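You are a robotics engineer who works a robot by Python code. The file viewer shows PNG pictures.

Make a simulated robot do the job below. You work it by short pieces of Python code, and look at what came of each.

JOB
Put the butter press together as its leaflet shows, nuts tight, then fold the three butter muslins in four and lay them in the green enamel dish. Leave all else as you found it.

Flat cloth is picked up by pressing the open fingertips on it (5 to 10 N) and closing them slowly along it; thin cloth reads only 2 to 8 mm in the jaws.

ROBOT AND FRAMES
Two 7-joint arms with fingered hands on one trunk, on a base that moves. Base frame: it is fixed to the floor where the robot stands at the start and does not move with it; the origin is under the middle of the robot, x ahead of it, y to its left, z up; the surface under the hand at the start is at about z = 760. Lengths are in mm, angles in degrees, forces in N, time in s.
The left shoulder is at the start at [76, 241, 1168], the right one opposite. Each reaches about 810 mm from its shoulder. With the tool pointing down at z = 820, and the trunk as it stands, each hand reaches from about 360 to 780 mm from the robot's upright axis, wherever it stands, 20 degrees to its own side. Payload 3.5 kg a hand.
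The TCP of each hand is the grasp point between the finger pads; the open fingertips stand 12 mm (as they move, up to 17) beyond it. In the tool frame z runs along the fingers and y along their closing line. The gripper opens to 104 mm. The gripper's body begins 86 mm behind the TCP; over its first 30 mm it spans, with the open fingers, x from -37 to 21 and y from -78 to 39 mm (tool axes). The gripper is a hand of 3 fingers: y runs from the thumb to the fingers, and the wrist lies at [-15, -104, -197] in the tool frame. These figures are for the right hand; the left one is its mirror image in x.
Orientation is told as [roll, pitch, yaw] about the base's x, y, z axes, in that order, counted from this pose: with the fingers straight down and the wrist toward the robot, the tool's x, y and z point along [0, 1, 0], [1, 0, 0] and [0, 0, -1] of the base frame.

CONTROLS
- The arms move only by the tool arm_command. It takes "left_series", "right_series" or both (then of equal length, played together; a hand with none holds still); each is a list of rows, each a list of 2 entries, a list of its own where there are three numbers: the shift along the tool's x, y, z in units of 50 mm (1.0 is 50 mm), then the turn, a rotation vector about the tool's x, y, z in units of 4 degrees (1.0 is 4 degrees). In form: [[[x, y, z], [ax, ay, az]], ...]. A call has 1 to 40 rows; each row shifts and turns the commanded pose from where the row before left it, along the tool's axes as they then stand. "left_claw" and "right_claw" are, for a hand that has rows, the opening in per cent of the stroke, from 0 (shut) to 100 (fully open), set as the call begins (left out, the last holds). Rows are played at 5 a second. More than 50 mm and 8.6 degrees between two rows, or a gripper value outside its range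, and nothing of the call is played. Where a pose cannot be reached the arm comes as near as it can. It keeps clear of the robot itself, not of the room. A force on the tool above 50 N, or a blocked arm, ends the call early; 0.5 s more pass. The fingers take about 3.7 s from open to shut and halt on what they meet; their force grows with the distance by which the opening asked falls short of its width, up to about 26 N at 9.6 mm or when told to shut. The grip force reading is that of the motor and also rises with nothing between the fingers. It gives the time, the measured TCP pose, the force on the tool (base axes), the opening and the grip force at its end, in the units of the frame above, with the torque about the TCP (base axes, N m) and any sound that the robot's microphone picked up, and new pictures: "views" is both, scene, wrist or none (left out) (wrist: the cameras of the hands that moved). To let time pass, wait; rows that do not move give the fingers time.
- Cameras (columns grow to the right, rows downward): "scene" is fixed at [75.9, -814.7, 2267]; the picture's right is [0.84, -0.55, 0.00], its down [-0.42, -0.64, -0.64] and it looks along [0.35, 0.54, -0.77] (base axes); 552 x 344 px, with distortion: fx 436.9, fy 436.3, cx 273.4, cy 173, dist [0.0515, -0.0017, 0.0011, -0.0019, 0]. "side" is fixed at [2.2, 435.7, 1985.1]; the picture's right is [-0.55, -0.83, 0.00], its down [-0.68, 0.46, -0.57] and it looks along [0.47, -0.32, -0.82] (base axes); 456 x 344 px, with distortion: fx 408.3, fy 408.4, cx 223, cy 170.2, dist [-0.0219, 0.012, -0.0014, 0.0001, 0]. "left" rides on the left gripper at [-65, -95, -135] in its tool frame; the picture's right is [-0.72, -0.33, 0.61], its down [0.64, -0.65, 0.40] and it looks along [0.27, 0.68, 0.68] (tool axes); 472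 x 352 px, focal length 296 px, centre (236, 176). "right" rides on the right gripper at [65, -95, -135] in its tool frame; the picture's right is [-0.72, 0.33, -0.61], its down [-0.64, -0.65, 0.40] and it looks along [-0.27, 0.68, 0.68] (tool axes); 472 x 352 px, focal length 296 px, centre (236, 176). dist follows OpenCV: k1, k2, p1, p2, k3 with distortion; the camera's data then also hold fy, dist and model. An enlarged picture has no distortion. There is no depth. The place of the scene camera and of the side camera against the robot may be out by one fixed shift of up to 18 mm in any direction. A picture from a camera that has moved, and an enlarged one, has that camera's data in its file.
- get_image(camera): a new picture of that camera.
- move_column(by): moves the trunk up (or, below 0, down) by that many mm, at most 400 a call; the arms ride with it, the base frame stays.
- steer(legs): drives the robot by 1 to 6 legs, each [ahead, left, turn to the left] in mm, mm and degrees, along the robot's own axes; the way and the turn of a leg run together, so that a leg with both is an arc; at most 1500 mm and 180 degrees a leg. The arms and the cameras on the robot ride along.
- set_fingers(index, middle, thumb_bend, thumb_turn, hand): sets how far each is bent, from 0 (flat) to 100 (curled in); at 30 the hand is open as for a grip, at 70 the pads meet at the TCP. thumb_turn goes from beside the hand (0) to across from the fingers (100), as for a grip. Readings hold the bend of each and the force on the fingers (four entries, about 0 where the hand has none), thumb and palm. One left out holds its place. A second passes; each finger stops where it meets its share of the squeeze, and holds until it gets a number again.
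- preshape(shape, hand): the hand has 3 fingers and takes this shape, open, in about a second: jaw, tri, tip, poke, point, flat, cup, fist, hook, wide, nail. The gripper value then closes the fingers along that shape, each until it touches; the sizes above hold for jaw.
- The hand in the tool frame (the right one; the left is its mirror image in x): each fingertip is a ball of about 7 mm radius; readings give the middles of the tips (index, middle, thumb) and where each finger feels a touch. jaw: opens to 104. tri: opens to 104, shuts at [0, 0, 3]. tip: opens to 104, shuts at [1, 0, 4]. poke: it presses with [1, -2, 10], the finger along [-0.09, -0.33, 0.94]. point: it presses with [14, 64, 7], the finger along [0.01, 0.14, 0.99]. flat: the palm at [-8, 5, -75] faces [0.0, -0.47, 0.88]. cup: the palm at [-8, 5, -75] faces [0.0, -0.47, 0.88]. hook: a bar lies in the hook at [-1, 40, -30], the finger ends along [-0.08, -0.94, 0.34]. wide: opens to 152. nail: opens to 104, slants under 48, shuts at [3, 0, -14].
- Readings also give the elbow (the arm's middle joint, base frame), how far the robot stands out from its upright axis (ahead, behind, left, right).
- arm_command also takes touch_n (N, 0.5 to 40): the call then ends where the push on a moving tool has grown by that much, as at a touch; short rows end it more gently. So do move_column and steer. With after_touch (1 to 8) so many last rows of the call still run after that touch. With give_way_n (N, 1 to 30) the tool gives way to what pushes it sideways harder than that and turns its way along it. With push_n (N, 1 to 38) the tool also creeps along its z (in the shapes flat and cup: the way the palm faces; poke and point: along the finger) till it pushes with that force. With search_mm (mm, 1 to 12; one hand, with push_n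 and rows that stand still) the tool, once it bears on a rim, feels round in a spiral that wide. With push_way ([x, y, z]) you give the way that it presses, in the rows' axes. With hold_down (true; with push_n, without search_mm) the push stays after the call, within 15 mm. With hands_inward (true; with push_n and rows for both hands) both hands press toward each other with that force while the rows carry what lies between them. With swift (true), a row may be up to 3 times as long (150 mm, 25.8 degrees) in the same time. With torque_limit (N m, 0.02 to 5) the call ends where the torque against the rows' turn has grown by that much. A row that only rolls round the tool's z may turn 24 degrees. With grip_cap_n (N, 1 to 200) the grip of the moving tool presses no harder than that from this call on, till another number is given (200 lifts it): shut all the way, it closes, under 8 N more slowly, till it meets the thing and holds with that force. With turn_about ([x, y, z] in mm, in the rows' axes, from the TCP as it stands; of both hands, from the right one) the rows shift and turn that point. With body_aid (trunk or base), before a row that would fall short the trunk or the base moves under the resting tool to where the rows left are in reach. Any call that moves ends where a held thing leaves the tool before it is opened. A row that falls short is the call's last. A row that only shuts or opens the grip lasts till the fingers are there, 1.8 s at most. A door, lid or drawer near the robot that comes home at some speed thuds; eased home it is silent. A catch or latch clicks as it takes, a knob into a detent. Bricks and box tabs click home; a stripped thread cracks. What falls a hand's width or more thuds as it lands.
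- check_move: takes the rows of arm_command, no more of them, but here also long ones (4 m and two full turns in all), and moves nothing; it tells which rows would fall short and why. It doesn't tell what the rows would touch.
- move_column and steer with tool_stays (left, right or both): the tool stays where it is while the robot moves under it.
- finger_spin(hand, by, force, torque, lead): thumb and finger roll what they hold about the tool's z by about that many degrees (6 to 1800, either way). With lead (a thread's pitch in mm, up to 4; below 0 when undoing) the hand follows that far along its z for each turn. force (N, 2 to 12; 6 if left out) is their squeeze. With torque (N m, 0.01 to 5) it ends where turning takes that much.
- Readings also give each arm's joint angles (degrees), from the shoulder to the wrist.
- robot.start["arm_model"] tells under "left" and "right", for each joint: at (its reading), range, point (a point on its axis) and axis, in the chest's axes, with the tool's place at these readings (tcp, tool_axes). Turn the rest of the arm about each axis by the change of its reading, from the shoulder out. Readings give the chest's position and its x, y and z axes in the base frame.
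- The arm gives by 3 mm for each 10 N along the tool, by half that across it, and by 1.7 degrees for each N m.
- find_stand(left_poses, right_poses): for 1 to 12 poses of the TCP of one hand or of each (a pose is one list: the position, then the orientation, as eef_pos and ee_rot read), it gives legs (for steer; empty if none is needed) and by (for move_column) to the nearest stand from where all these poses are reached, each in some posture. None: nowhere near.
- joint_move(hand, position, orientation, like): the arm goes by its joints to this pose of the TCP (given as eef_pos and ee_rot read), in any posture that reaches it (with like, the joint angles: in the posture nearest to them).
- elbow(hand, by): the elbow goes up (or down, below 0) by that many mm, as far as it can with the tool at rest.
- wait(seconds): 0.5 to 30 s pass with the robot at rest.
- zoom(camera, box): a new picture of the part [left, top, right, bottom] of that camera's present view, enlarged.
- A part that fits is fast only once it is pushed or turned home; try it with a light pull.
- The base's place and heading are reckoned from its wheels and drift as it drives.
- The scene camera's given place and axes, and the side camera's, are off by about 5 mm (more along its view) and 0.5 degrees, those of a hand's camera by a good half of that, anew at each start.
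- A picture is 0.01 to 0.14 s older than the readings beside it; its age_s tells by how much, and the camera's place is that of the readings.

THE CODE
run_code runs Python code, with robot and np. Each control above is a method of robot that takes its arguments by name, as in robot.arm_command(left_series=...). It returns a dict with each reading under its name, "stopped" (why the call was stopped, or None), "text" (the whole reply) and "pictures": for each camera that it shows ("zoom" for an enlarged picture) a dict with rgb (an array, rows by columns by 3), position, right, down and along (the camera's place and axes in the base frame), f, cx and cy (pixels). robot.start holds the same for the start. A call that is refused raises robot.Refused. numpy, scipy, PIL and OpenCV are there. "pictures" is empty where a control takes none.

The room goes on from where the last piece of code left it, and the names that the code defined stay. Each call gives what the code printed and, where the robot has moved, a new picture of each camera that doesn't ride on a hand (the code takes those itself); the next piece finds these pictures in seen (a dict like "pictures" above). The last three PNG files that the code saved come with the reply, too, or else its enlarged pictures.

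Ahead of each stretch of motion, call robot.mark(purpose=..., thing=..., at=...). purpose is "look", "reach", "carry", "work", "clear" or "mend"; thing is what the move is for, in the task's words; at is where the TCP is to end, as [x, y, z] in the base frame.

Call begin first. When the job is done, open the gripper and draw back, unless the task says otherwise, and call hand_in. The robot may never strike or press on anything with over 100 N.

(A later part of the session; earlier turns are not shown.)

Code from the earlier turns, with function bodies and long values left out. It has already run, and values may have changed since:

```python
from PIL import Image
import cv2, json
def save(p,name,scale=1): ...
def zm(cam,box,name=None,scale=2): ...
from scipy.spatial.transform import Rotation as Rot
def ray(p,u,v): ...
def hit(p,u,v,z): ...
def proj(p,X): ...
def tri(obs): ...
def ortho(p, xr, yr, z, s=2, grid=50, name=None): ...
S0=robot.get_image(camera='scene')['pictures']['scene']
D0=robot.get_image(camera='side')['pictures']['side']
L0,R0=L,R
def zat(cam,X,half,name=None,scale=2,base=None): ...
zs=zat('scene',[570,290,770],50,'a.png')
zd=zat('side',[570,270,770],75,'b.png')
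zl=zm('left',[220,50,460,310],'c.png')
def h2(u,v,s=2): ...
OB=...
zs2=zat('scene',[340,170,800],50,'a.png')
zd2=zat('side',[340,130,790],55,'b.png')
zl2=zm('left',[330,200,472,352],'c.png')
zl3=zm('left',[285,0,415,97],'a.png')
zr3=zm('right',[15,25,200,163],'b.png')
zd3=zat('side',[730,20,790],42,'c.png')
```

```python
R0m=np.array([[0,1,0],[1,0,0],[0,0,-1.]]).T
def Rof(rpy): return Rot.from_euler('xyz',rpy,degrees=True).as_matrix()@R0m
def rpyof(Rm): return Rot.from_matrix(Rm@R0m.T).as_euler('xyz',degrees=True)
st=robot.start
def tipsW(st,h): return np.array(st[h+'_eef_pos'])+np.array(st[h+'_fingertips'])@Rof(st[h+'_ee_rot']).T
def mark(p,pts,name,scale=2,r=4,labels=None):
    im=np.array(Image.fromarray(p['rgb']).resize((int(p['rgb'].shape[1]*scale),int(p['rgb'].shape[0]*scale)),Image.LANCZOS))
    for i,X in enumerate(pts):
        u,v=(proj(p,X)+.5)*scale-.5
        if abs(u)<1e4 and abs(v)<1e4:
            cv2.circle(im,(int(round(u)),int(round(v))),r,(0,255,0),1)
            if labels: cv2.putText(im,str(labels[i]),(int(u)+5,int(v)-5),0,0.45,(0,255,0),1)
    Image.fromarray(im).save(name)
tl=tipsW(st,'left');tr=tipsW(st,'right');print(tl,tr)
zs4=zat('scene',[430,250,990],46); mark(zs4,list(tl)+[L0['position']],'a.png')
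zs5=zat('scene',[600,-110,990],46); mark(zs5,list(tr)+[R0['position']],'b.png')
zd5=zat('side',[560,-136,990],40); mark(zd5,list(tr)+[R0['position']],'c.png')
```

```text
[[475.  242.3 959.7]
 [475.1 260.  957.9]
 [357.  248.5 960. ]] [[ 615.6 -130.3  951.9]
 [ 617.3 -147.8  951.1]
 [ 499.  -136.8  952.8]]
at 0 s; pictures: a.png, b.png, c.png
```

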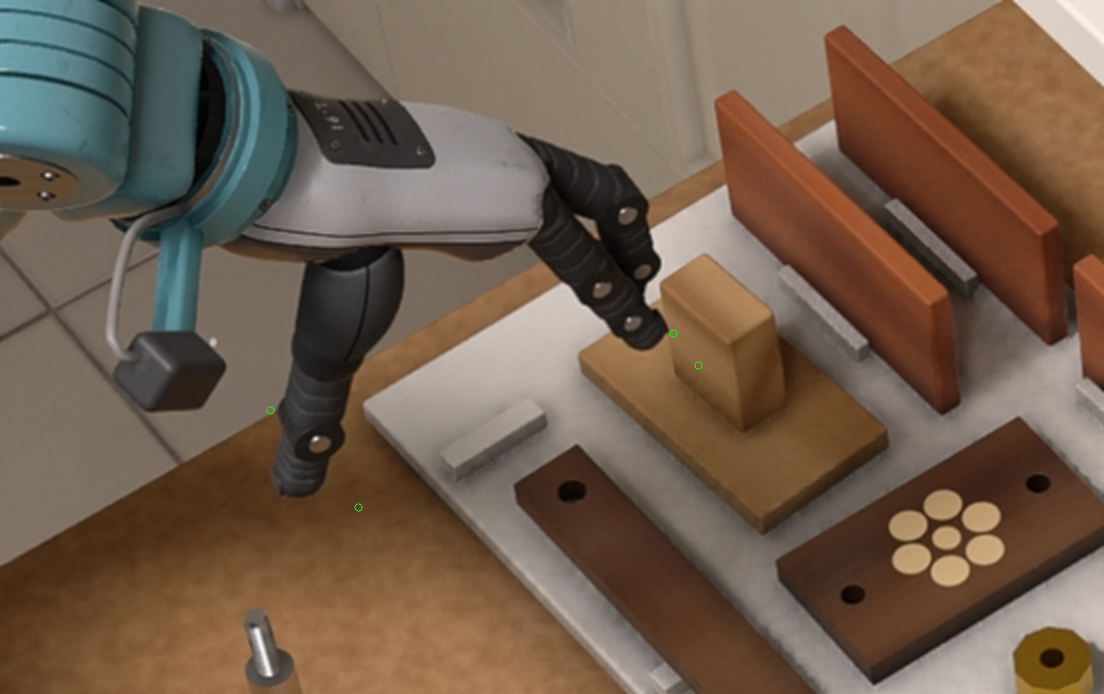

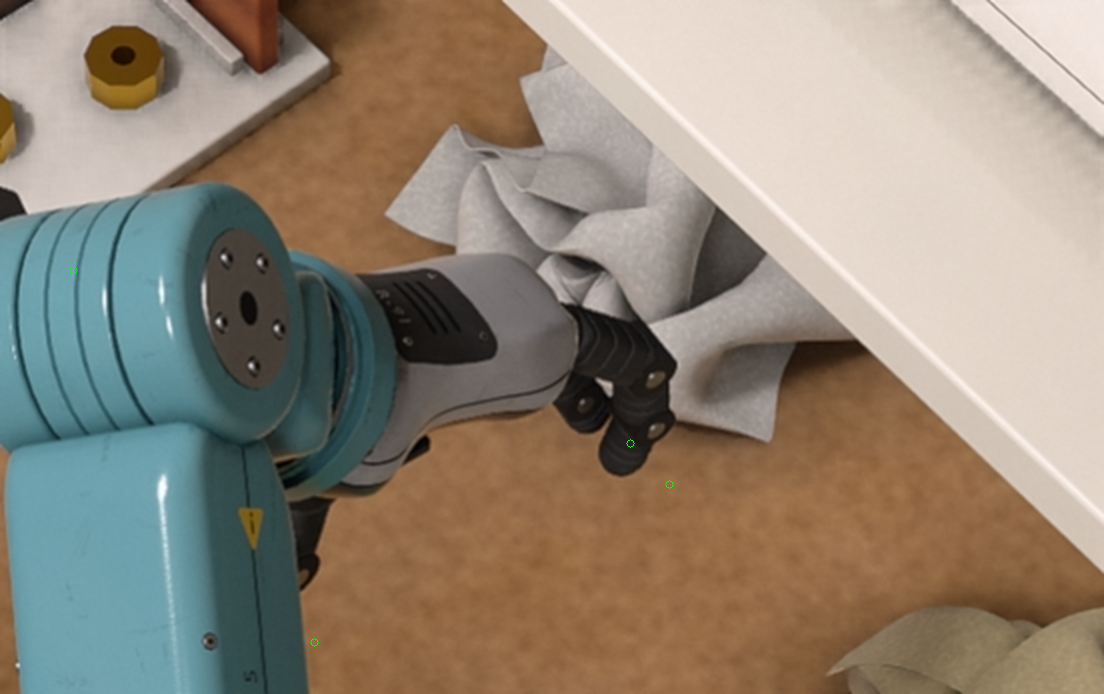

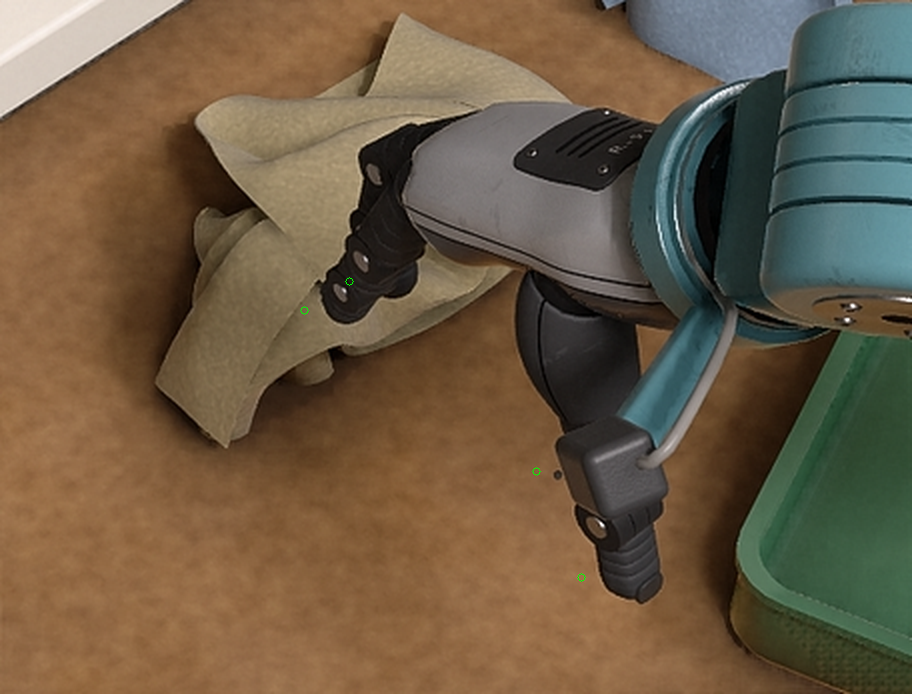

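```python
from scipy.optimize import least_squares
for p in (zs,zs2,zs4,zs5,S0): p['cam']='scene'
for p in (zd,zd2,zd3,zd5,D0): p['cam']='side'
for p in (zl,zl2,zl3,L0): p['cam']='left'
for p in (zr3,R0): p['cam']='right'
OB.update({
'g1':[(zl3,454,451),(zr3,52,313),(zd3,433,574),(zs5,385,214)],
'g2':[(zl3,126,398),(zr3,230,70),(zd3,209,424),(zs5,521,78)],
'g3':[(zr3,904,450),(zd3,574,42)],
'g4':[(zr3,717,617),(zd3,716,248),(zs5,771,442)],
'pinL':[(zs2,463,271),(zd2,352,430),(zl2,939,622)],
'pinR':[(zs2,587,418),(zd2,519,292)],
'postR':[(zs2,643,372),(zd2,658,85)],
'isl_fl':[(zs2,520,210),(zl2,708,500)],
'isl_fr':[(zs2,687,410),(zd2,493,215)],
'isl_nr':[(zs2,538,508),(zd2,607,342)],
'isl_nl':[(zs2,368,304),(zd2,380,532)],
'base_fl':[(zs2,511,88),(zl2,358,543)],
'base_fr':[(zs2,866,493),(zd2,549,78)],
'tray_nr':[(zs2,920,319),(zl,855,298)],
})
OB['bh_r']+= [(zs2,937,223),(zd2,252,33)]
KN=[(tl[0],zs4,645,331,3),(tl[2],zs4,297,476,3),(tr[1],zs5,622,455,3),(tr[0],zd5,346,303,3),(tr[2],zd5,638,581,3),
    (L0['position'],zs4,213,342,4),(L0['position'],zd2,415,75,4),(R0['position'],zd5,557,474,4)]
CAL={c:np.zeros(6) for c in ('scene','side','left','right')}
def cal(p,C=None):
    c=(C or CAL)[p['cam']]
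    B=np.array([p['right'],p['down'],p['along']],float)
    q=dict(p); q['position']=np.array(p['position'])+c[:3]@B
    B2=Rot.from_rotvec(np.radians(c[3:])).as_matrix().T@B
    q['right'],q['down'],q['along']=B2; return q
def BA(OB,KN,extra=None,pix=0.5):
    names=list(OB); cams=list(CAL)
    X0=[tri([(cal(p),)+h2(u,v) for p,u,v in OB[n]])[0] for n in names]
    def res(x):
        C={c:x[6*i:6*i+6] for i,c in enumerate(cams)}; P=x[27:].reshape(-1,3); sh=x[24:27]; r=[]
        cache={}
        def cp(p):
            if id(p) not in cache: cache[id(p)]=cal(p,C)
            return cache[id(p)]
        for n,X in zip(names,P):
            for p,u,v in OB[n]: r+=list((proj(cp(p),X)-h2(u,v))/pix)
        for X,p,u,v,s in KN: r+=list((proj(cp(p),X)-h2(u,v))/s)
        for c,b in (('scene',S0),('side',D0)):
            B=np.array([b['right'],b['down'],b['along']]); r+=list((C[c][:3]-B@sh)/[4,4,7])+list(C[c][3:]/.4)
        for c in ('left','right'): r+=list(C[c][:3]/[2,2,3])+list(C[c][3:]/.25)
        r+=list(sh/10)
        if extra: r+=list(extra(dict(zip(names,P))))
        return np.array(r)
    x0=np.concatenate([CAL[c] for c in cams]+[np.zeros(3)]+X0)
    s=least_squares(res,x0,loss='soft_l1',f_scale=2)
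    for i,c in enumerate(cams): CAL[c]=s.x[6*i:6*i+6]
    print('rms',np.sqrt(np.mean(s.fun**2)),'shift',s.x[24:27]); print({c:np.round(v,2).tolist() for c,v in CAL.items()})
    return dict(zip(names,s.x[27:].reshape(-1,3)))
PT=BA(OB,KN)
for n,X in PT.items(): print(n,X,[np.round(np.linalg.norm(proj(cal(p),X)-h2(u,v)),1) for p,u,v in OB[n]])
for X,p,u,v,s in KN: print(proj(cal(p),X)-h2(u,v))
```

```text
rms 3.4280901085812414 shift [-0.7  0.9 -6.1]
{'scene': [-0.94, 4.75, 7.38, -0.22, 0.57, -0.02], 'side': [-0.78, 4.37, 3.06, 0.15, -0.46, 0.17], 'left': [-0.14, 0.14, 1.74, -0.26, -0.15, -0.21], 'right': [3.39, -1.45, -1.55, 0.27, 0.03, -0.09]}
ph_far [613.8 246.  781.4] [np.float64(0.2), np.float64(0.4), np.float64(0.4)]
ph_near [533.7 238.4 781.1] [np.float64(0.1), np.float64(0.2), np.float64(0.3)]
flower [573.6 242.4 781.5] [np.float64(0.2), np.float64(0.0), np.float64(0.3)]
nut_far [634.8 169.1 783.3] [np.float64(0.1), np.float64(0.1), np.float64(0.1)]
nut_near [577.5 174.6 783.1] [np.float64(0.1), np.float64(0.1)]
bh_l [468.1 322.5 796.4] [np.float64(0.3), np.float64(0.5), np.float64(0.1)]
bh_r [496.4 130.7 782.4] [np.float64(0.5), np.float64(0.2), np.float64(0.8), np.float64(0.6), np.float64(0.6)]
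g1 [683.3  74.7 759.8] [np.float64(0.2), np.float64(0.3), np.float64(0.3), np.float64(0.9)]
g2 [773.5 105.9 760.2] [np.float64(0.4), np.float64(0.4), np.float64(1.0), np.float64(20.7)]
g3 [843.1 -84.2 761. ] [np.float64(0.2), np.float64(0.2)]
g4 [741.2 -75.5 759.2] [np.float64(0.4), np.float64(0.3), np.float64(0.2)]
pinL [337.9 192.5 803.6] [np.float64(0.8), np.float64(0.4), np.float64(0.3)]
pinR [346.2 112.5 803.9] [np.float64(0.4), np.float64(0.4)]
postR [351.5  55.5 902.6] [np.float64(0.4), np.float64(0.5)]
isl_fl [367.2 209.2 797.9] [np.float64(0.5), np.float64(0.2)]
isl_fr [378.5 100.9 796.3] [np.float64(0.1), np.float64(0.1)]
isl_nr [316.2  94.5 794.8] [np.float64(0.4), np.float64(0.4)]
isl_nl [303.8 203.2 796.5] [np.float64(0.2), np.float64(0.2)]
base_fl [393.4 272.4 781.8] [np.float64(0.4), np.float64(0.2)]
base_fr [417.9  45.5 780.5] [np.float64(0.6), np.float64(0.7)]
tray_nr [473.  105.8 769. ] [np.float64(0.9), np.float64(0.8)]
[-0.7 -1.2]
[ 2.4 -2.3]
[-0.7 -2.8]
[-0.6  0.8]
[-6.9 -4.9]
[-0.5 15.3]
[ 3.3 13.3]
[11.  -5.7]
at 0 s; pictures: none, as the robot has not moved
```

```python
OB['g2']=OB['g2'][:3]; KN=KN[:4]
KN.append((tr[2],zd5,634,580,6))
OB.update({
'sw1_a':[(zs,836,240),(zd,475,86)],   # short wall right: top far-left
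'sw1_b':[(zs,944,332),(zd,564,23),(zl,445,40)],   # top far-right
'sw2_a':[(zs,702,115),(zd,347,176)],
'sw2_b':[(zs,805,205),(zd,442,110),(zl,335,162)],
'lw1_b':[(zs,573,147),(zd,375,263)],
'lw1_a':[(zs4,733,90),(zd,161,416)],
'lw2_b':[(zs,673,82),(zd,318,199)],
'lw2_a':[(zs4,843,27),(zd,107,350)],
'pl_nl':[(zs,233,207),(zd,335,561)],
'pl_nr':[(zs,401,358),(zd,493,428),(zl,427,476)],
'pl_fr':[(zs,516,277),(zd,420,351),(zl,357,402)],
'hd_fl':[(zs,347,114),(zd,319,423)],
'hd_fr':[(zs,411,168),(zd,382,374)],
'hd_nr':[(zs,373,195),(zd,406,402),(zl,270,438)],
'hd_nl':[(zs,307,141),(zd,343,452)],
'pp_fl':[(zs,639,264),(zd,418,267),(zl,357,321)],
'pp_fr':[(zs,727,355),(zd,509,206),(zl,433,245)],
'pp_nl':[(zs,414,396),(zd,532,411),(zl,459,452)],
'pp_nr':[(zs,501,493),(zl,556,364)],
})
def extra(P): return [(P[n][2]-760.8)/1.5 for n in('g1','g2','g3','g4')]+[(P['ph_far'][2]-P['ph_near'][2])/.5,(P['pinL'][2]-P['pinR'][2])/.5,(P['isl_fl'][2]-P['isl_nr'][2])/.7,(P['isl_fr'][2]-P['isl_nl'][2])/.7]
PT=BA(OB,KN,extra)
for n,X in PT.items(): print(n,X,[float(np.round(np.linalg.norm(proj(cal(p),X)-h2(u,v)),1)) for p,u,v in OB[n]])
for X,p,u,v,s in KN: print(proj(cal(p),X)-h2(u,v))
za=zm('scene',[160,0,460,300],'a.png'); zb=zm('side',[0,0,456,344],'b.png'); za['cam']='scene'; zb['cam']='side'
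```

```text
rms 1.838793816191659 shift [ 8.1  3.3 -5. ]
{'scene': [5.99, -2.73, 15.29, -0.49, 0.32, 0.2], 'side': [-6.67, -1.32, 5.2, -0.1, -0.21, 0.14], 'left': [-0.78, 1.2, 2.66, -0.11, -0.01, -0.24], 'right': [2.3, -1.38, -2.09, 0.13, 0.03, 0.12]}
ph_far [612.8 245.6 782. ] [0.2, 0.5, 0.4]
ph_near [533.  238.2 782. ] [0.3, 0.2, 0.2]
flower [572.8 242.1 782.3] [0.2, 0.4, 0.3]
nut_far [633.6 168.9 784.1] [0.5, 0.5, 0.2]
nut_near [576.4 174.6 783.9] [0.0, 0.0]
bh_l [467.9 322.2 797.2] [0.1, 0.1, 0.2]
bh_r [495.9 130.9 783.7] [0.5, 0.3, 0.5, 0.7, 0.5]
g1 [681.9  74.8 760.8] [0.2, 0.1, 0.4, 0.0]
g2 [772.7 105.6 760.8] [0.1, 0.1, 0.1]
g3 [841.2 -84.2 761. ] [0.3, 0.3]
g4 [738.9 -75.1 760.3] [0.4, 0.4, 0.2]
pinL [338.  193.  805.6] [0.9, 0.5, 0.3]
pinR [346.4 113.  805.7] [0.4, 0.4]
postR [352.2  56.1 904.4] [0.2, 0.3]
isl_fl [367.3 209.7 798.3] [0.9, 0.3]
isl_fr [378.4 101.3 798.3] [0.0, 0.0]
isl_nr [316.2  95.  797.5] [0.6, 0.6]
isl_nl [304.2 203.6 798.4] [0.2, 0.2]
base_fl [393.2 272.  783.8] [0.6, 0.3]
base_fr [417.5  46.  782.4] [0.6, 0.7]
tray_nr [472.4 106.3 770.1] [0.9, 0.8]
sw1_a [673.1 205.4 834.2] [0.6, 1.0]
sw1_b [682.6 145.1 833.8] [0.5, 0.2, 0.5]
sw2_a [663.6 288.5 832.8] [0.6, 0.9]
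sw2_b [672.3 227.3 833. ] [0.2, 0.3, 0.1]
lw1_b [612.1 300.5 833.8] [0.7, 1.1]
lw1_a [595.2 428.7 833. ] [0.3, 0.5]
lw2_b [661.4 307.8 834.1] [0.6, 1.0]
lw2_a [645.  436.1 830.6] [0.2, 0.3]
pl_nl [503.8 389.4 780.4] [0.3, 0.4]
pl_nr [523.1 287.7 776. ] [2.0, 0.2, 2.2]
pl_fr [581.  298.6 778.2] [0.4, 0.2, 0.6]
hd_fl [548.6 365.1 832.4] [0.4, 0.5]
hd_fr [555.4 326.8 832.6] [0.3, 0.5]
hd_nr [536.9 322.5 834.5] [1.2, 3.0, 12.9]
hd_nl [529.3 362.3 831.2] [0.2, 0.3]
pp_fl [623.8 276.  780.2] [0.1, 0.2, 0.3]
pp_fr [628.6 217.4 781.1] [0.2, 0.7, 0.7]
pp_nl [517.9 266.3 780.9] [0.4, 0.4, 0.8]
pp_nr [522.5 206.9 782. ] [0.4, 0.5]
[-1.6 -0.3]
[ 0.9 -0.3]
[ 0.8 -1.2]
[-0.1  0.7]
[-4.  -3.9]
at 0 s; pictures: a.png, b.png
```

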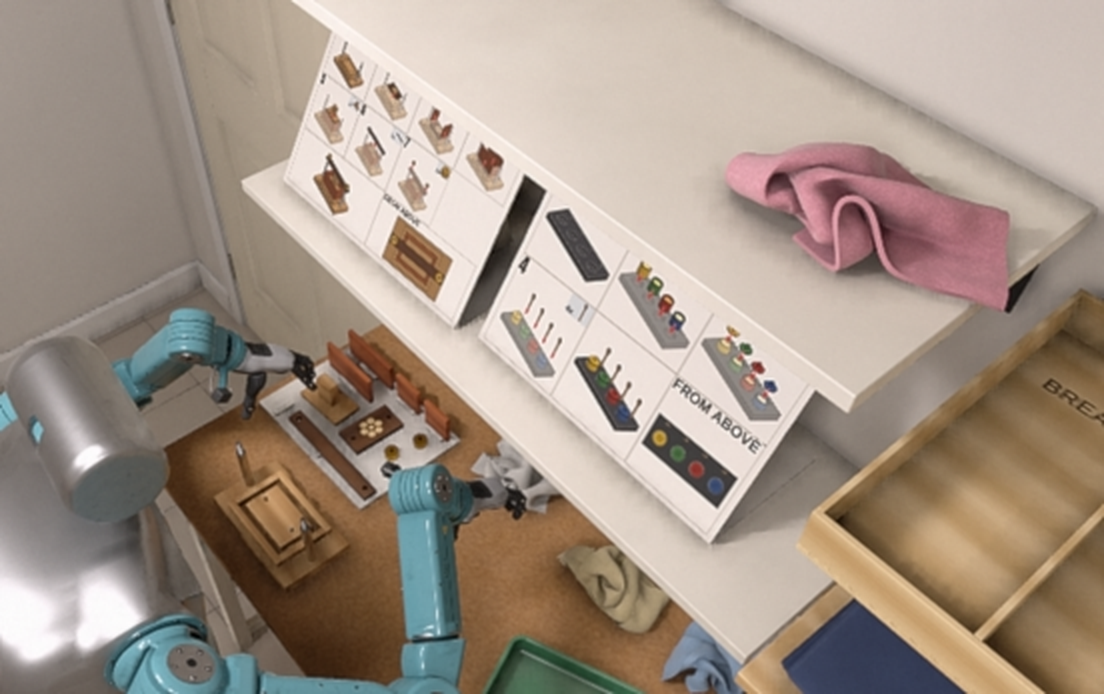

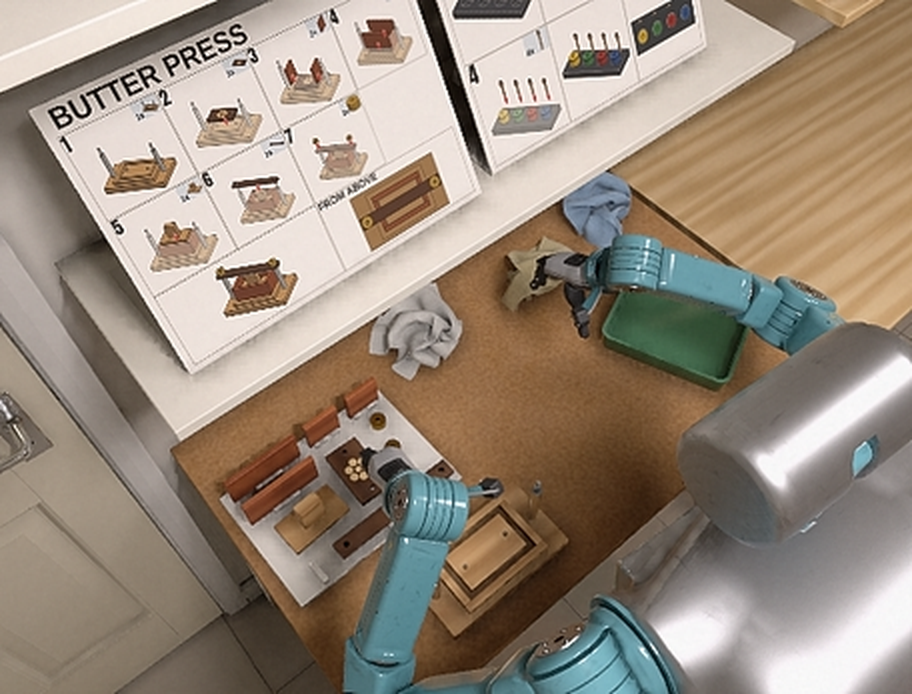

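```python
def T(*o,s=2): 
    X,e=tri([(cal(p),)+h2(u,v,s) for p,u,v in o]); return X,np.round(e,1)
def Hh(p,u,v,z,s=2): return hit(cal(p),*h2(u,v,s),z)
print('shelf FL',T((za,243,181),(zb,176,430)))
print('leaflet BL',T((za,285,182),(zb,190,372)),'BR',T((za,456,327),(zb,481,196)))
zsh=T((za,243,181),(zb,176,430))[0][2]
print('shelf FR',Hh(zb,795,42,zsh),Hh(za,740,662,zsh))
print('back edge',Hh(zb,172,452,760),Hh(zb,632,186,760),'front',Hh(za,165,447,760),Hh(za,300,675,760),Hh(zb,690,487,760))
def getz(cam,box):
    p=robot.zoom(camera=cam,box=[float(b) for b in box])['pictures']['zoom']; p['cam']=cam; return p
def geti(cam):
    p=robot.get_image(camera=cam)['pictures'][cam]; p['cam']=cam; return p
def mosaic(cam,xr,yr,z,s=2,grid=50,name=None,tile=200):
    b=cal(geti(cam)); H,W=b['rgb'].shape[:2]
    out=np.zeros((int((xr[1]-xr[0])*s),int((yr[1]-yr[0])*s),3),np.uint8)
    nx=int(np.ceil((xr[1]-xr[0])/tile)); ny=int(np.ceil((yr[1]-yr[0])/tile))
    re=np.linspace(0,out.shape[0],nx+1).astype(int); ce=np.linspace(0,out.shape[1],ny+1).astype(int)
    for i in range(nx):
        for j in range(ny):
            xs=xr[1]-(np.arange(re[i],re[i+1])+.5)/s; ys=yr[1]-(np.arange(ce[j],ce[j+1])+.5)/s
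            Y,X=np.meshgrid(ys,xs); P=np.stack([X,Y,np.full_like(X,z)],-1)
            uv=proj(b,P[[0,0,-1,-1],[0,-1,0,-1]])
            box=[max(0,uv[:,0].min()-4),max(0,uv[:,1].min()-4),min(W,uv[:,0].max()+4),min(H,uv[:,1].max()+4)]
            if box[2]-box[0]<10 or box[3]-box[1]<10: continue
            p=cal(getz(cam,box)); uv=proj(p,P).astype(np.float32)
            out[re[i]:re[i+1],ce[j]:ce[j+1]]=cv2.remap(p['rgb'],uv[...,0],uv[...,1],cv2.INTER_CUBIC)
    raw=out.copy()
    if name: Image.fromarray(gridon(out,xr,yr,s,grid)).save(name)
    return raw
def gridon(im,xr,yr,s,grid):
    im=im.copy()
    if not grid: return im
    ov=im.copy()
    for x in range(int(np.ceil(xr[0]/grid))*grid,int(xr[1])+1,grid):
        r=int(round((xr[1]-x)*s-.5)); cv2.line(ov,(0,r),(im.shape[1],r),(0,255,255),1)
        for m in (im,ov): cv2.putText(m,str(x),(2,r-2),0,0.4,(255,255,0),1)
    for y in range(int(np.ceil(yr[0]/grid))*grid,int(yr[1])+1,grid):
        c=int(round((yr[1]-y)*s-.5)); cv2.line(ov,(c,0),(c,im.shape[0]),(0,255,255),1)
        for m in (im,ov): cv2.putText(m,str(y),(c+2,12),0,0.4,(255,255,0),1)
    return cv2.addWeighted(im,.7,ov,.3,0)
mosaic('side',(180,920),(-650,500),760,1.2,100,'a.png'); mosaic('scene',(180,920),(-650,500),760,1.2,100,'b.png');
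```

```text
shelf FL (array([ 499.8,  452.3, 1241.1]), array([1., 1.]))
leaflet BL (array([ 554. ,  411.3, 1244.3]), array([2.5, 2.5])) BR (array([ 601.6,   -1.8, 1244.6]), array([2.8, 2.8]))
shelf FR [ 601.4 -575.3 1241.1] [ 591.4 -577.  1241.1]
back edge [785.  483.3 760. ] [ 831.5 -572.8  760. ] front [240.5 426.9 760. ] [ 241.7 -104.9  760. ] [ 255.3 -195.5  760. ]
at 0 s; pictures: a.png, b.png
```

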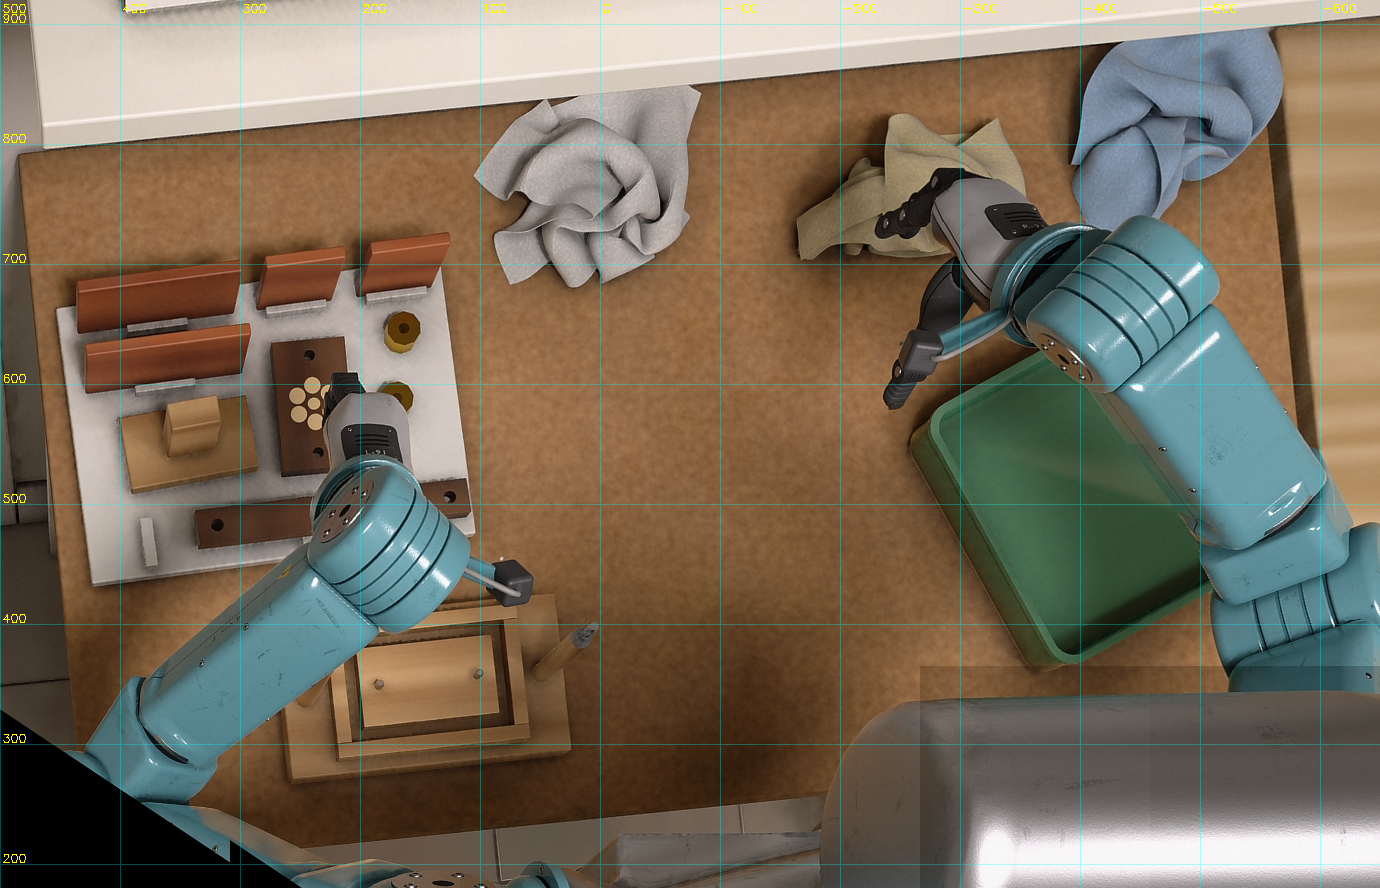

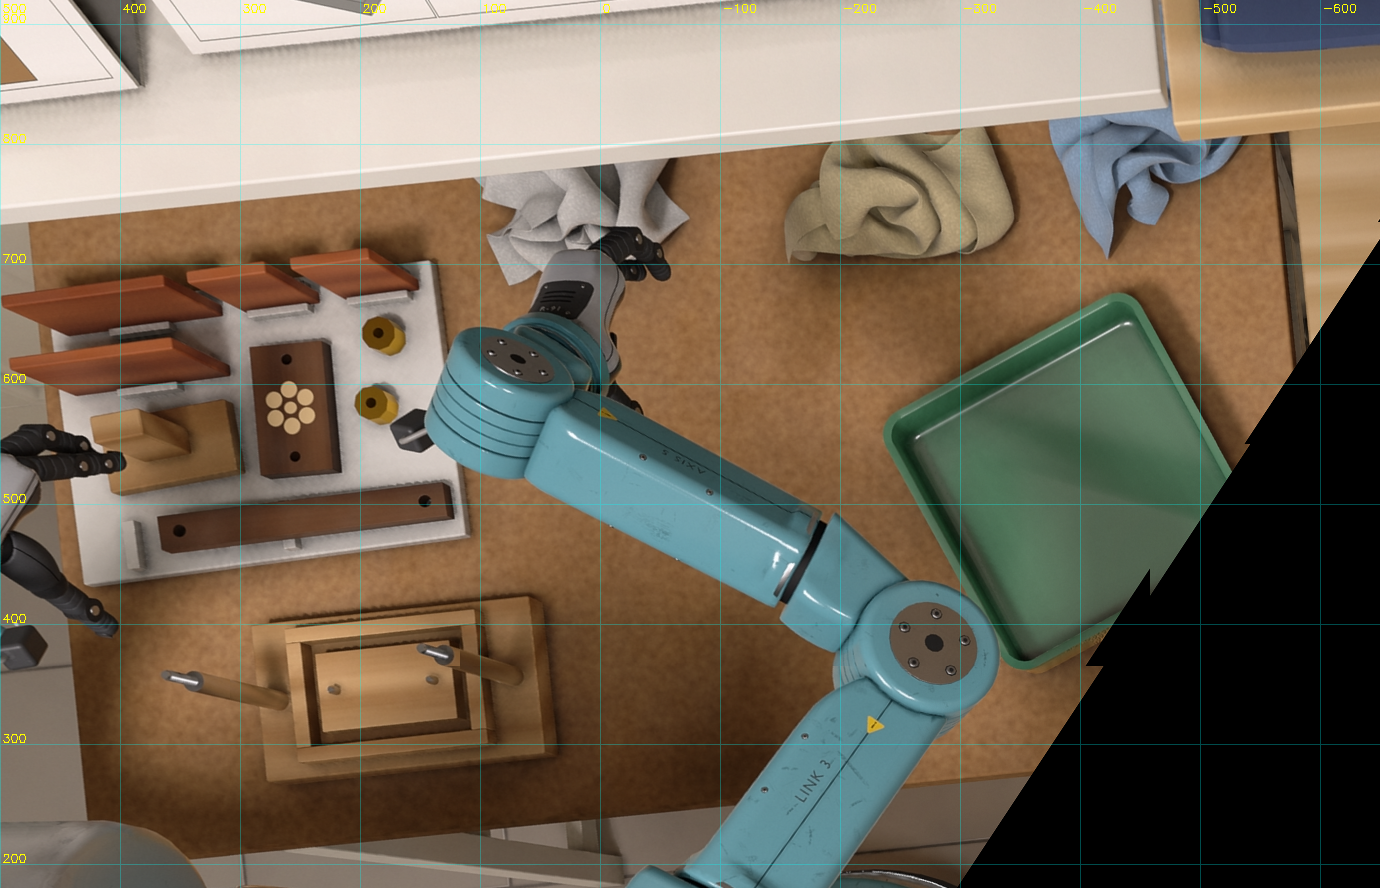

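```python
ST=dict(robot.start)
def pose(h): return np.array(ST[h+'_eef_pos'],float),Rof(ST[h+'_ee_rot'])
def rows_from(P0,Rm0,wps):
    rows=[]; P,Rm=np.array(P0,float),Rm0
    for Q,Rq in wps:
        rows.append([list(Rm.T@(np.array(Q,float)-P)/50),list(Rot.from_matrix(Rm.T@Rq).as_rotvec(degrees=True)/4)]); P,Rm=np.array(Q,float),Rq
    return [[[float(a) for a in r[0]],[float(a) for a in r[1]]] for r in rows]
def chk(h,wps):
    P,Rm=pose(h); r=robot.check_move(**{h+'_series':rows_from(P,Rm,[(q,Rof(o) if np.ndim(o)==1 else o) for q,o in wps])}); return r['text']
print(chk('left',[([573,242,850],[0,0,-85]),([573,242,781],[0,0,-85]),([573,242,930],[0,0,-85]),([400,153,930],[0,0,6]),([342,153,880],[0,0,6]),([342,153,810],[0,0,6])]))
print(chk('left',[([678,175,880],[0,0,-82]),([678,175,826],[0,0,-82])]))
for name,ps in {'plate':[[573,242,781,0,0,-85],[342,153,810,0,0,6],[342,153,860,0,0,6]],
 'sw':[[678,175,826,0,0,-82],[668,258,826,0,0,-82]],
 'swp':[[348,93,840,0,0,6],[336,213,840,0,0,6],[336,213,890,0,0,6]],
 'both':[[678,175,826,0,0,-82],[668,258,826,0,0,-82],[348,93,840,0,0,6],[336,213,840,0,0,6],[336,213,890,0,0,6]],
 'thick':[[678,175,826,0,0,8],[668,258,826,0,0,8],[348,93,840,0,0,-84],[336,213,840,0,0,-84],[336,213,890,0,0,-84]],
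 'nuts':[[634,169,778,0,0,0],[352,56,915,0,0,0],[332,249,915,0,0,0],[342,153,925,0,0,6]],
 }.items():
    print(name,robot.find_stand(left_poses=ps)['text'])
```

```text
left hand would fall short: row 5, 6 (row 5: joint 4, 6 at its end (1 is at the shoulder); short by 71.0 mm and 0.0 degrees; another posture of the arm reaches the last pose; with body_aid the robot looks for a place from which the rows are in reach)
left fingertips at the last pose, as now bent (base frame): [[400.0, 153.0, 807.0], [399.0, 170.0, 806.0], [283.0, 147.0, 808.0]]
left hand would fall short: row 1, 2 (row 1: the arm is stretched; short by 19.0 mm and 5.0 degrees; the last pose is in reach with the trunk moved by -200.0 mm; with body_aid the robot looks for a place from which the rows are in reach)
left fingertips at the last pose, as now bent (base frame): [[680.0, 117.0, 823.0], [697.0, 118.0, 822.0], [670.0, 233.0, 824.0]]
plate legs: [[-75.0, 225.0, 0.0], [0.0, 0.0, -15.0]]
by: -200.0
sw legs: [[75.0, 0.0, 0.0], [0.0, 0.0, -15.0]]
by: -100.0
swp legs: []
by: 100.0
both legs: [[150.0, -150.0, 0.0], [0.0, 0.0, -60.0]]
by: 0.0
thick legs: []
by: -100.0
nuts legs: [[-150.0, -75.0, 0.0], [0.0, 0.0, -15.0]]
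by: -200.0
at 0 s; pictures: scene, side
```

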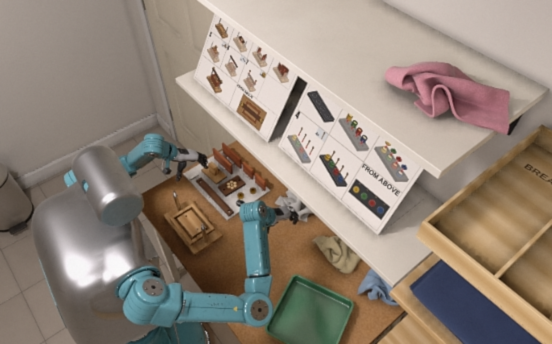

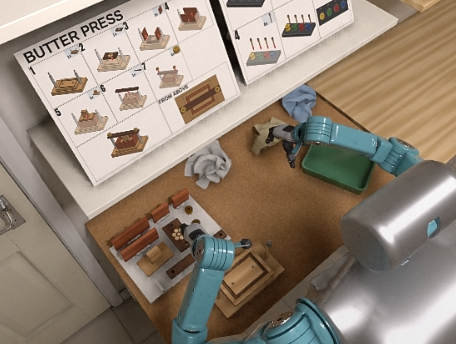

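```python
AM=robot.start['arm_model']
def _rot(a,t):
    K=np.array([[0,-a[2],a[1]],[a[2],0,-a[0]],[-a[1],a[0],0]]); return np.eye(3)+np.sin(t)*K+(1-np.cos(t))*K@K
MD={h:dict(at=np.array(m['at']),rg=np.array(m['range']),pt=np.array(m['point']),ax=np.array(m['axis'])/np.linalg.norm(m['axis'],axis=1)[:,None],tcp=np.array(m['tcp']),R=Rot.from_matrix(np.array(m['tool_axes']).T).as_matrix()) for h,m in AM.items()}
def fk(h,q):
    m=MD[h]; Rm=np.eye(3); t=np.zeros(3); pts=[];axs=[]
    for i in range(7):
        pts.append(Rm@m['pt'][i]+t); axs.append(Rm@m['ax'][i])
        Ri=_rot(m['ax'][i],np.radians(q[i]-m['at'][i])); ti=m['pt'][i]-Ri@m['pt'][i]
        t=Rm@ti+t; Rm=Rm@Ri
    return Rm@m['tcp']+t,Rm@m['R'],np.array(pts),np.array(axs)
def chest(st=None):
    st=st or ST; return np.array(st['chest position'],float),np.array(st['chest axes'],float).T
def ik(h,P,Rm,q0,ch=None,it=60,mg=2):
    cp,cR=ch or chest(); Pc=cR.T@(np.array(P,float)-cp); Rc=cR.T@Rm; q=np.array(q0,float); rg=MD[h]['rg']; lo=rg[:,0]+mg; hi=rg[:,1]-mg
    for k in range(it):
        p,Rr,pts,axs=fk(h,q); e=np.concatenate([(Pc-p)/200,Rot.from_matrix(Rc@Rr.T).as_rotvec()])
        if np.linalg.norm(e)<1e-3: break
        J=np.concatenate([np.cross(axs,p-pts).T/200,axs.T]); act=np.ones(7)
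        for _ in range(3):
            Ja=J*act; dq=np.degrees(Ja.T@np.linalg.solve(Ja@Ja.T+2e-3*np.eye(6),e))
            bad=((q<=lo+1e-6)&(dq<0))|((q>=hi-1e-6)&(dq>0))
            if not bad.any(): break
            act[bad]=0
        s=np.abs(dq).max(); q=np.clip(q+dq*min(1,20/max(s,1e-9)),lo,hi)
    p,Rr,pts,axs=fk(h,q)
    return q,float(np.linalg.norm(Pc-p)),float(np.degrees(Rot.from_matrix(Rc@Rr.T).magnitude())),cp+cR@pts[3]
def chest_at(dx,dy,hd,dz=0,pitch=9.0,cx=54):
    Rz=Rot.from_euler('z',hd,degrees=True).as_matrix(); return np.array([dx,dy,0])+Rz@np.array([cx,0,1171.5+dz]),Rz@Rot.from_euler('y',pitch,degrees=True).as_matrix()
seed={'left':[50,30,-30,110,35,-95,45],'right':[50,30,-30,110,35,-95,45]}
sets={'plate':[573,242,781,-85],'platep':[342,153,810,6],'platehi':[342,153,860,6],'sw1':[678,175,826,-82],'sw2':[668,258,826,-82],'swp1':[348,93,840,6],'swp2':[336,213,880,6],
 'lw2':[650,372,826,7],'lwp':[305,149,840,6],'lwph':[305,149,890,6],'bar':[342,153,930,6],'nut':[634,169,778,-30],'nL':[332,249,915,-60],'nR':[352,56,915,-60],'plg':[542,344,825,10],'plgh':[342,153,920,6]}
for b in [(0,0,0,0),(0,0,0,100),(-60,0,0,0),(-100,0,0,0),(-60,-100,0,0),(-60,100,0,0),(-100,-100,-10,0),(-60,0,-20,0),(0,100,-30,0),(0,200,-30,0),(-100,0,0,-100)]:
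    ch=chest_at(*b); out=[]
    for n,(x,y,z,yw) in sets.items():
        q,e,er,el=ik('left',[x,y,z],Rof([0,0,yw]),seed['left'],ch)
        if e>1 or er>.5: out.append(f'{n}:{e:.0f}/{er:.0f}')
    print(b,out)
```

```text
(0, 0, 0, 0) ['platehi:20/4', 'sw1:38/3', 'sw2:39/2', 'swp2:38/9', 'lwp:29/6', 'lwph:39/11', 'bar:29/8', 'plgh:28/8']
(0, 0, 0, 100) ['plate:11/0', 'sw1:72/3', 'sw2:70/3', 'lwph:6/1', 'bar:10/2', 'plgh:5/1']
(-60, 0, 0, 0) ['plate:22/1', 'sw1:94/5', 'sw2:92/6', 'swp2:5/1', 'lwph:14/3', 'bar:1/0']
(-100, 0, 0, 0) ['plate:57/3', 'sw1:109/9', 'sw2:127/8', 'lw2:28/1', 'nut:35/1']
(-60, -100, 0, 0) ['plate:45/3', 'sw1:103/6', 'sw2:113/8', 'lw2:22/1', 'lwp:12/2', 'lwph:25/6', 'bar:9/2', 'plgh:8/2']
(-60, 100, 0, 0) ['plate:14/1', 'sw1:80/6', 'sw2:85/4']
(-100, -100, -10, 0) ['plate:50/3', 'sw1:107/7', 'sw2:115/8', 'lw2:27/1', 'lwp:12/2', 'lwph:24/6', 'bar:9/2', 'plgh:8/2']
(-60, 0, -20, 0) ['platep:20/2', 'platehi:38/8', 'sw1:27/1', 'sw2:34/2', 'swp1:13/3', 'swp2:47/12', 'lwp:49/10', 'lwph:56/16', 'bar:44/13', 'nR:6/2', 'plgh:43/13']
(0, 100, -30, 0) ['platep:26/6', 'platehi:41/12', 'swp1:10/3', 'swp2:69/20', 'lwp:40/10', 'lwph:49/15', 'bar:51/16', 'nL:45/14', 'nR:32/9', 'plgh:50/16']
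(0, 200, -30, 0) ['swp2:29/9', 'lwp:1/1', 'lwph:6/2', 'bar:9/3', 'nL:56/18', 'plgh:8/3']
(-100, 0, 0, -100) ['plate:35/2', 'sw1:97/8', 'sw2:111/8', 'lw2:4/0', 'nut:1/0']
at 0 s; pictures: none, as the robot has not moved
```

```python
import itertools
for n,(u,v) in dict(rim_in=(610,490),isl=(708,500),rim_out=(511,467),joint=(557,524)).items(): print(n,Hh(zl2,u,v,798))
for n,(u,v) in dict(rim_in_fr=(496,176),isl_fr=(493,215),isl_nr=(607,342),rim_in_nr=(650,347),isl_nl=(380,532),rim_in_nl=(374,575),out_nr=(696,349),out_nl=(372,625)).items(): print(n,Hh(zd2,u,v,798))
res=[]
for dx,dy,hd,dz in itertools.product([-40,-10,20],[100,200,300],[0,-10,-20],[0]):
    ch=chest_at(dx,dy,hd,dz); out=[]
    for n,(x,y,z,yw) in sets.items():
        q,e,er,el=ik('left',[x,y,z],Rof([0,0,yw]),seed['left'],ch,it=30)
        if e>1 or er>.5: out.append(f'{n}:{e:.0f}/{er:.0f}')
    print((dx,dy,hd,dz),out)
a=zat('side',[345,150,798],29,'a.png'); b=zat('scene',[342,153,798],46,'b.png'); c=zat('side',[670,220,810],38,'c.png')
```

```text
rim_in [376.1 222.3 798. ]
isl [367.3 209.6 798. ]
rim_out [387.4 234.7 798. ]
joint [375.8 233.7 798. ]
rim_in_fr [390.4  91.2 798. ]
isl_fr [378.4 101.2 798. ]
isl_nr [315.6  95.4 798. ]
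rim_in_nr [305.4  83.5 798. ]
isl_nl [304.4 203.5 798. ]
rim_in_nl [293.1 213.8 798. ]
out_nr [295.6  70.1 798. ]
out_nl [279.3 224.2 798. ]
(-40, 100, 0, 0) ['sw1:80/4', 'sw2:66/3']
(-40, 100, -10, 0) ['sw1:41/2', 'sw2:31/2', 'swp2:20/5', 'lwph:9/3', 'bar:4/1', 'nL:8/2', 'plgh:3/1']
(-40, 100, -20, 0) ['platehi:14/3', 'sw1:1/0', 'swp2:41/11', 'lwp:17/4', 'lwph:27/8', 'bar:24/7', 'nL:22/7', 'plgh:23/7']
(-40, 200, 0, 0) ['sw1:99/4', 'sw2:73/3', 'nut:8/1']
(-40, 200, -10, 0) ['sw1:56/2', 'sw2:33/2', 'nL:3/1']
(-40, 200, -20, 0) ['sw1:17/1', 'swp2:4/1', 'nL:23/7']
(-40, 300, 0, 0) ['plate:32/1', 'sw1:131/6', 'sw2:95/4', 'swp1:53/7', 'nut:33/6']
(-40, 300, -10, 0) ['sw1:90/4', 'sw2:51/2', 'lwph:9/4', 'nut:8/1']
(-40, 300, -20, 0) ['sw1:43/2', 'sw2:10/1', 'lwph:7/3']
(-10, 100, 0, 0) ['sw1:53/3', 'sw2:38/2', 'swp2:10/3', 'nL:4/1']
(-10, 100, -10, 0) ['platehi:2/1', 'sw1:13/1', 'swp2:31/8', 'lwp:5/1', 'lwph:17/5', 'bar:13/4', 'nL:21/7', 'plgh:13/4']
(-10, 100, -20, 0) ['platep:6/1', 'platehi:22/6', 'swp2:50/14', 'lwp:22/6', 'lwph:32/10', 'bar:32/10', 'nL:34/11', 'nR:6/2', 'plgh:31/9']
(-10, 200, 0, 0) ['sw1:61/3', 'sw2:46/2']
(-10, 200, -10, 0) ['sw1:30/1', 'sw2:1/0', 'nL:17/5']
(-10, 200, -20, 0) ['swp2:11/3', 'nL:36/11']
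(-10, 300, 0, 0) ['platehi:3/1', 'sw1:106/6', 'sw2:59/3', 'swp1:51/6', 'lwp:2/1', 'nut:17/3']
(-10, 300, -10, 0) ['sw1:62/2', 'sw2:25/1']
(-10, 300, -20, 0) ['sw1:19/1', 'nL:12/3']
(20, 100, 0, 0) ['sw1:25/1', 'sw2:11/0', 'swp2:22/6', 'lwph:7/2', 'bar:4/1', 'nL:17/5', 'plgh:3/1']
(20, 100, -10, 0) ['platehi:11/3', 'swp2:40/11', 'lwp:11/3', 'lwph:22/6', 'bar:21/6', 'nL:34/11', 'plgh:20/6']
(20, 100, -20, 0) ['platep:12/3', 'platehi:27/8', 'swp2:56/17', 'lwp:25/6', 'lwph:35/11', 'bar:37/12', 'nL:46/15', 'nR:18/5', 'plgh:37/11']
(20, 200, 0, 0) ['sw1:45/2', 'sw2:18/1', 'nL:9/2']
(20, 200, -10, 0) ['nL:30/9']
(20, 200, -20, 0) ['swp2:15/4', 'nL:49/15']
(20, 300, 0, 0) ['sw1:82/5', 'sw2:40/2', 'swp1:53/5', 'lwp:2/1', 'lwph:7/2', 'nut:2/0']
(20, 300, -10, 0) ['platehi:2/1', 'sw1:31/1', 'swp1:6/3']
(20, 300, -20, 0) ['swp1:3/1', 'nL:22/6']
at 0 s; pictures: a.png, b.png, c.png
```

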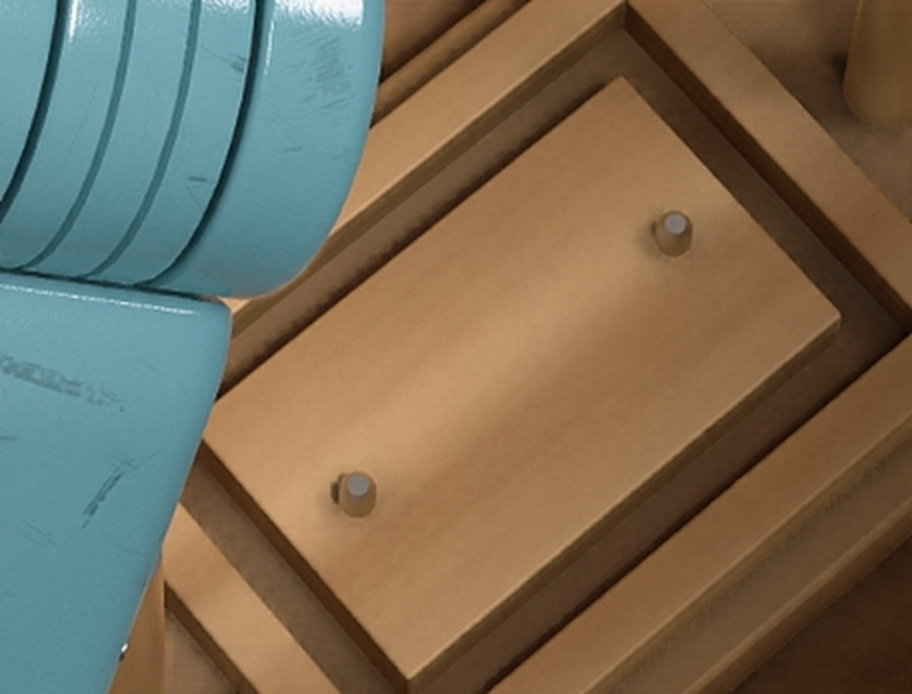

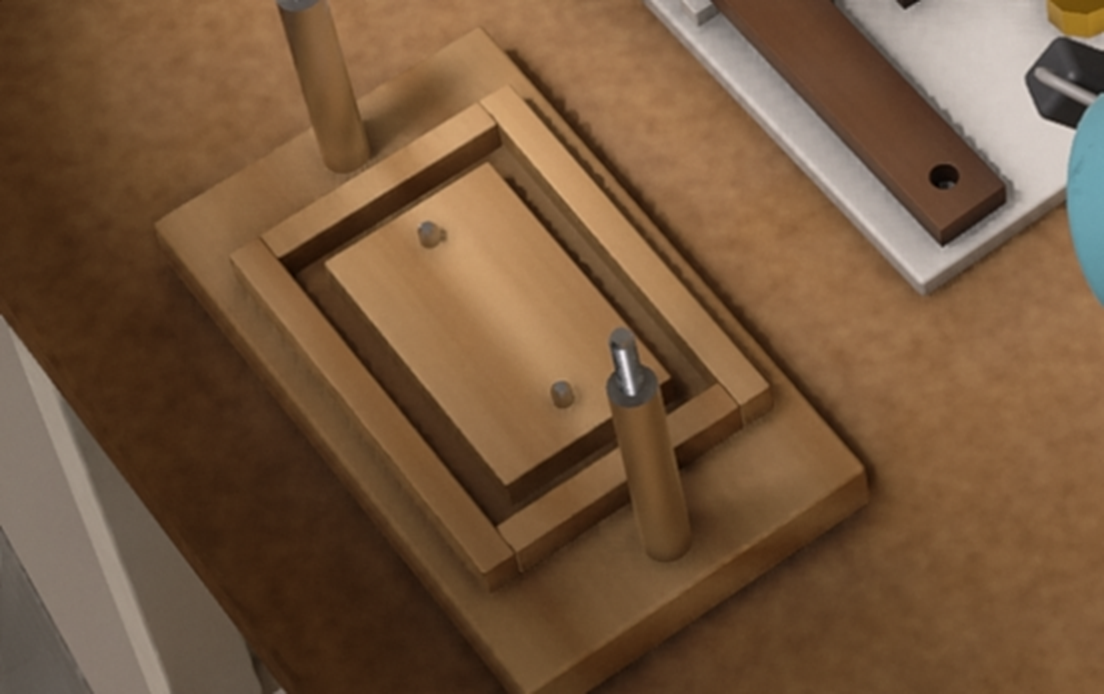

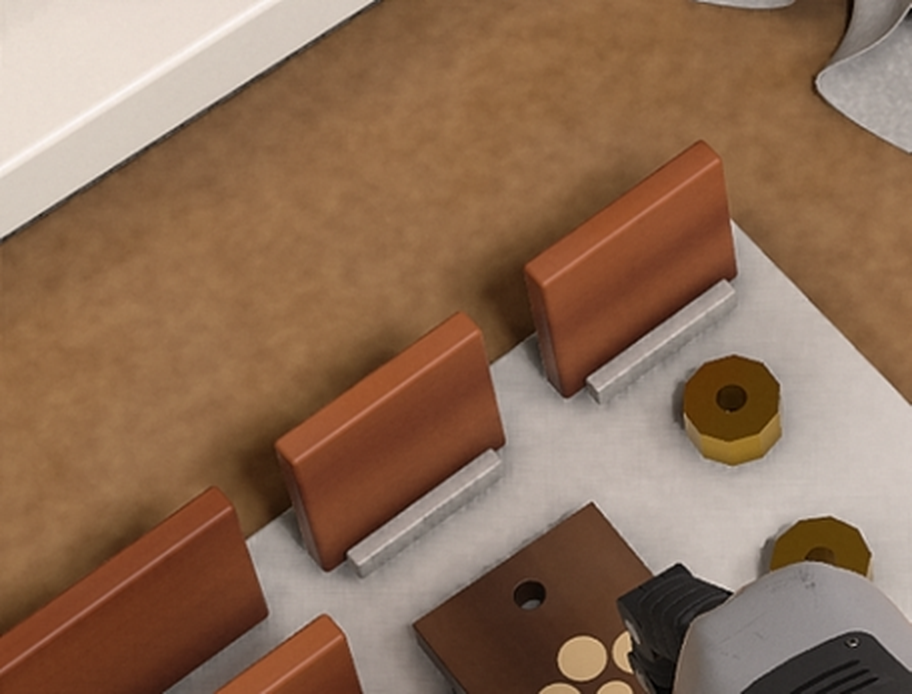

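```python
a=zm('scene',[0,120,300,344],'a.png'); b=zm('side',[230,200,420,344],'b.png'); a['cam']='scene'; b['cam']='side'
c=zm('side',[0,170,230,344],'c.png')
```

```text
at 0 s; pictures: a.png, b.png, c.png
```

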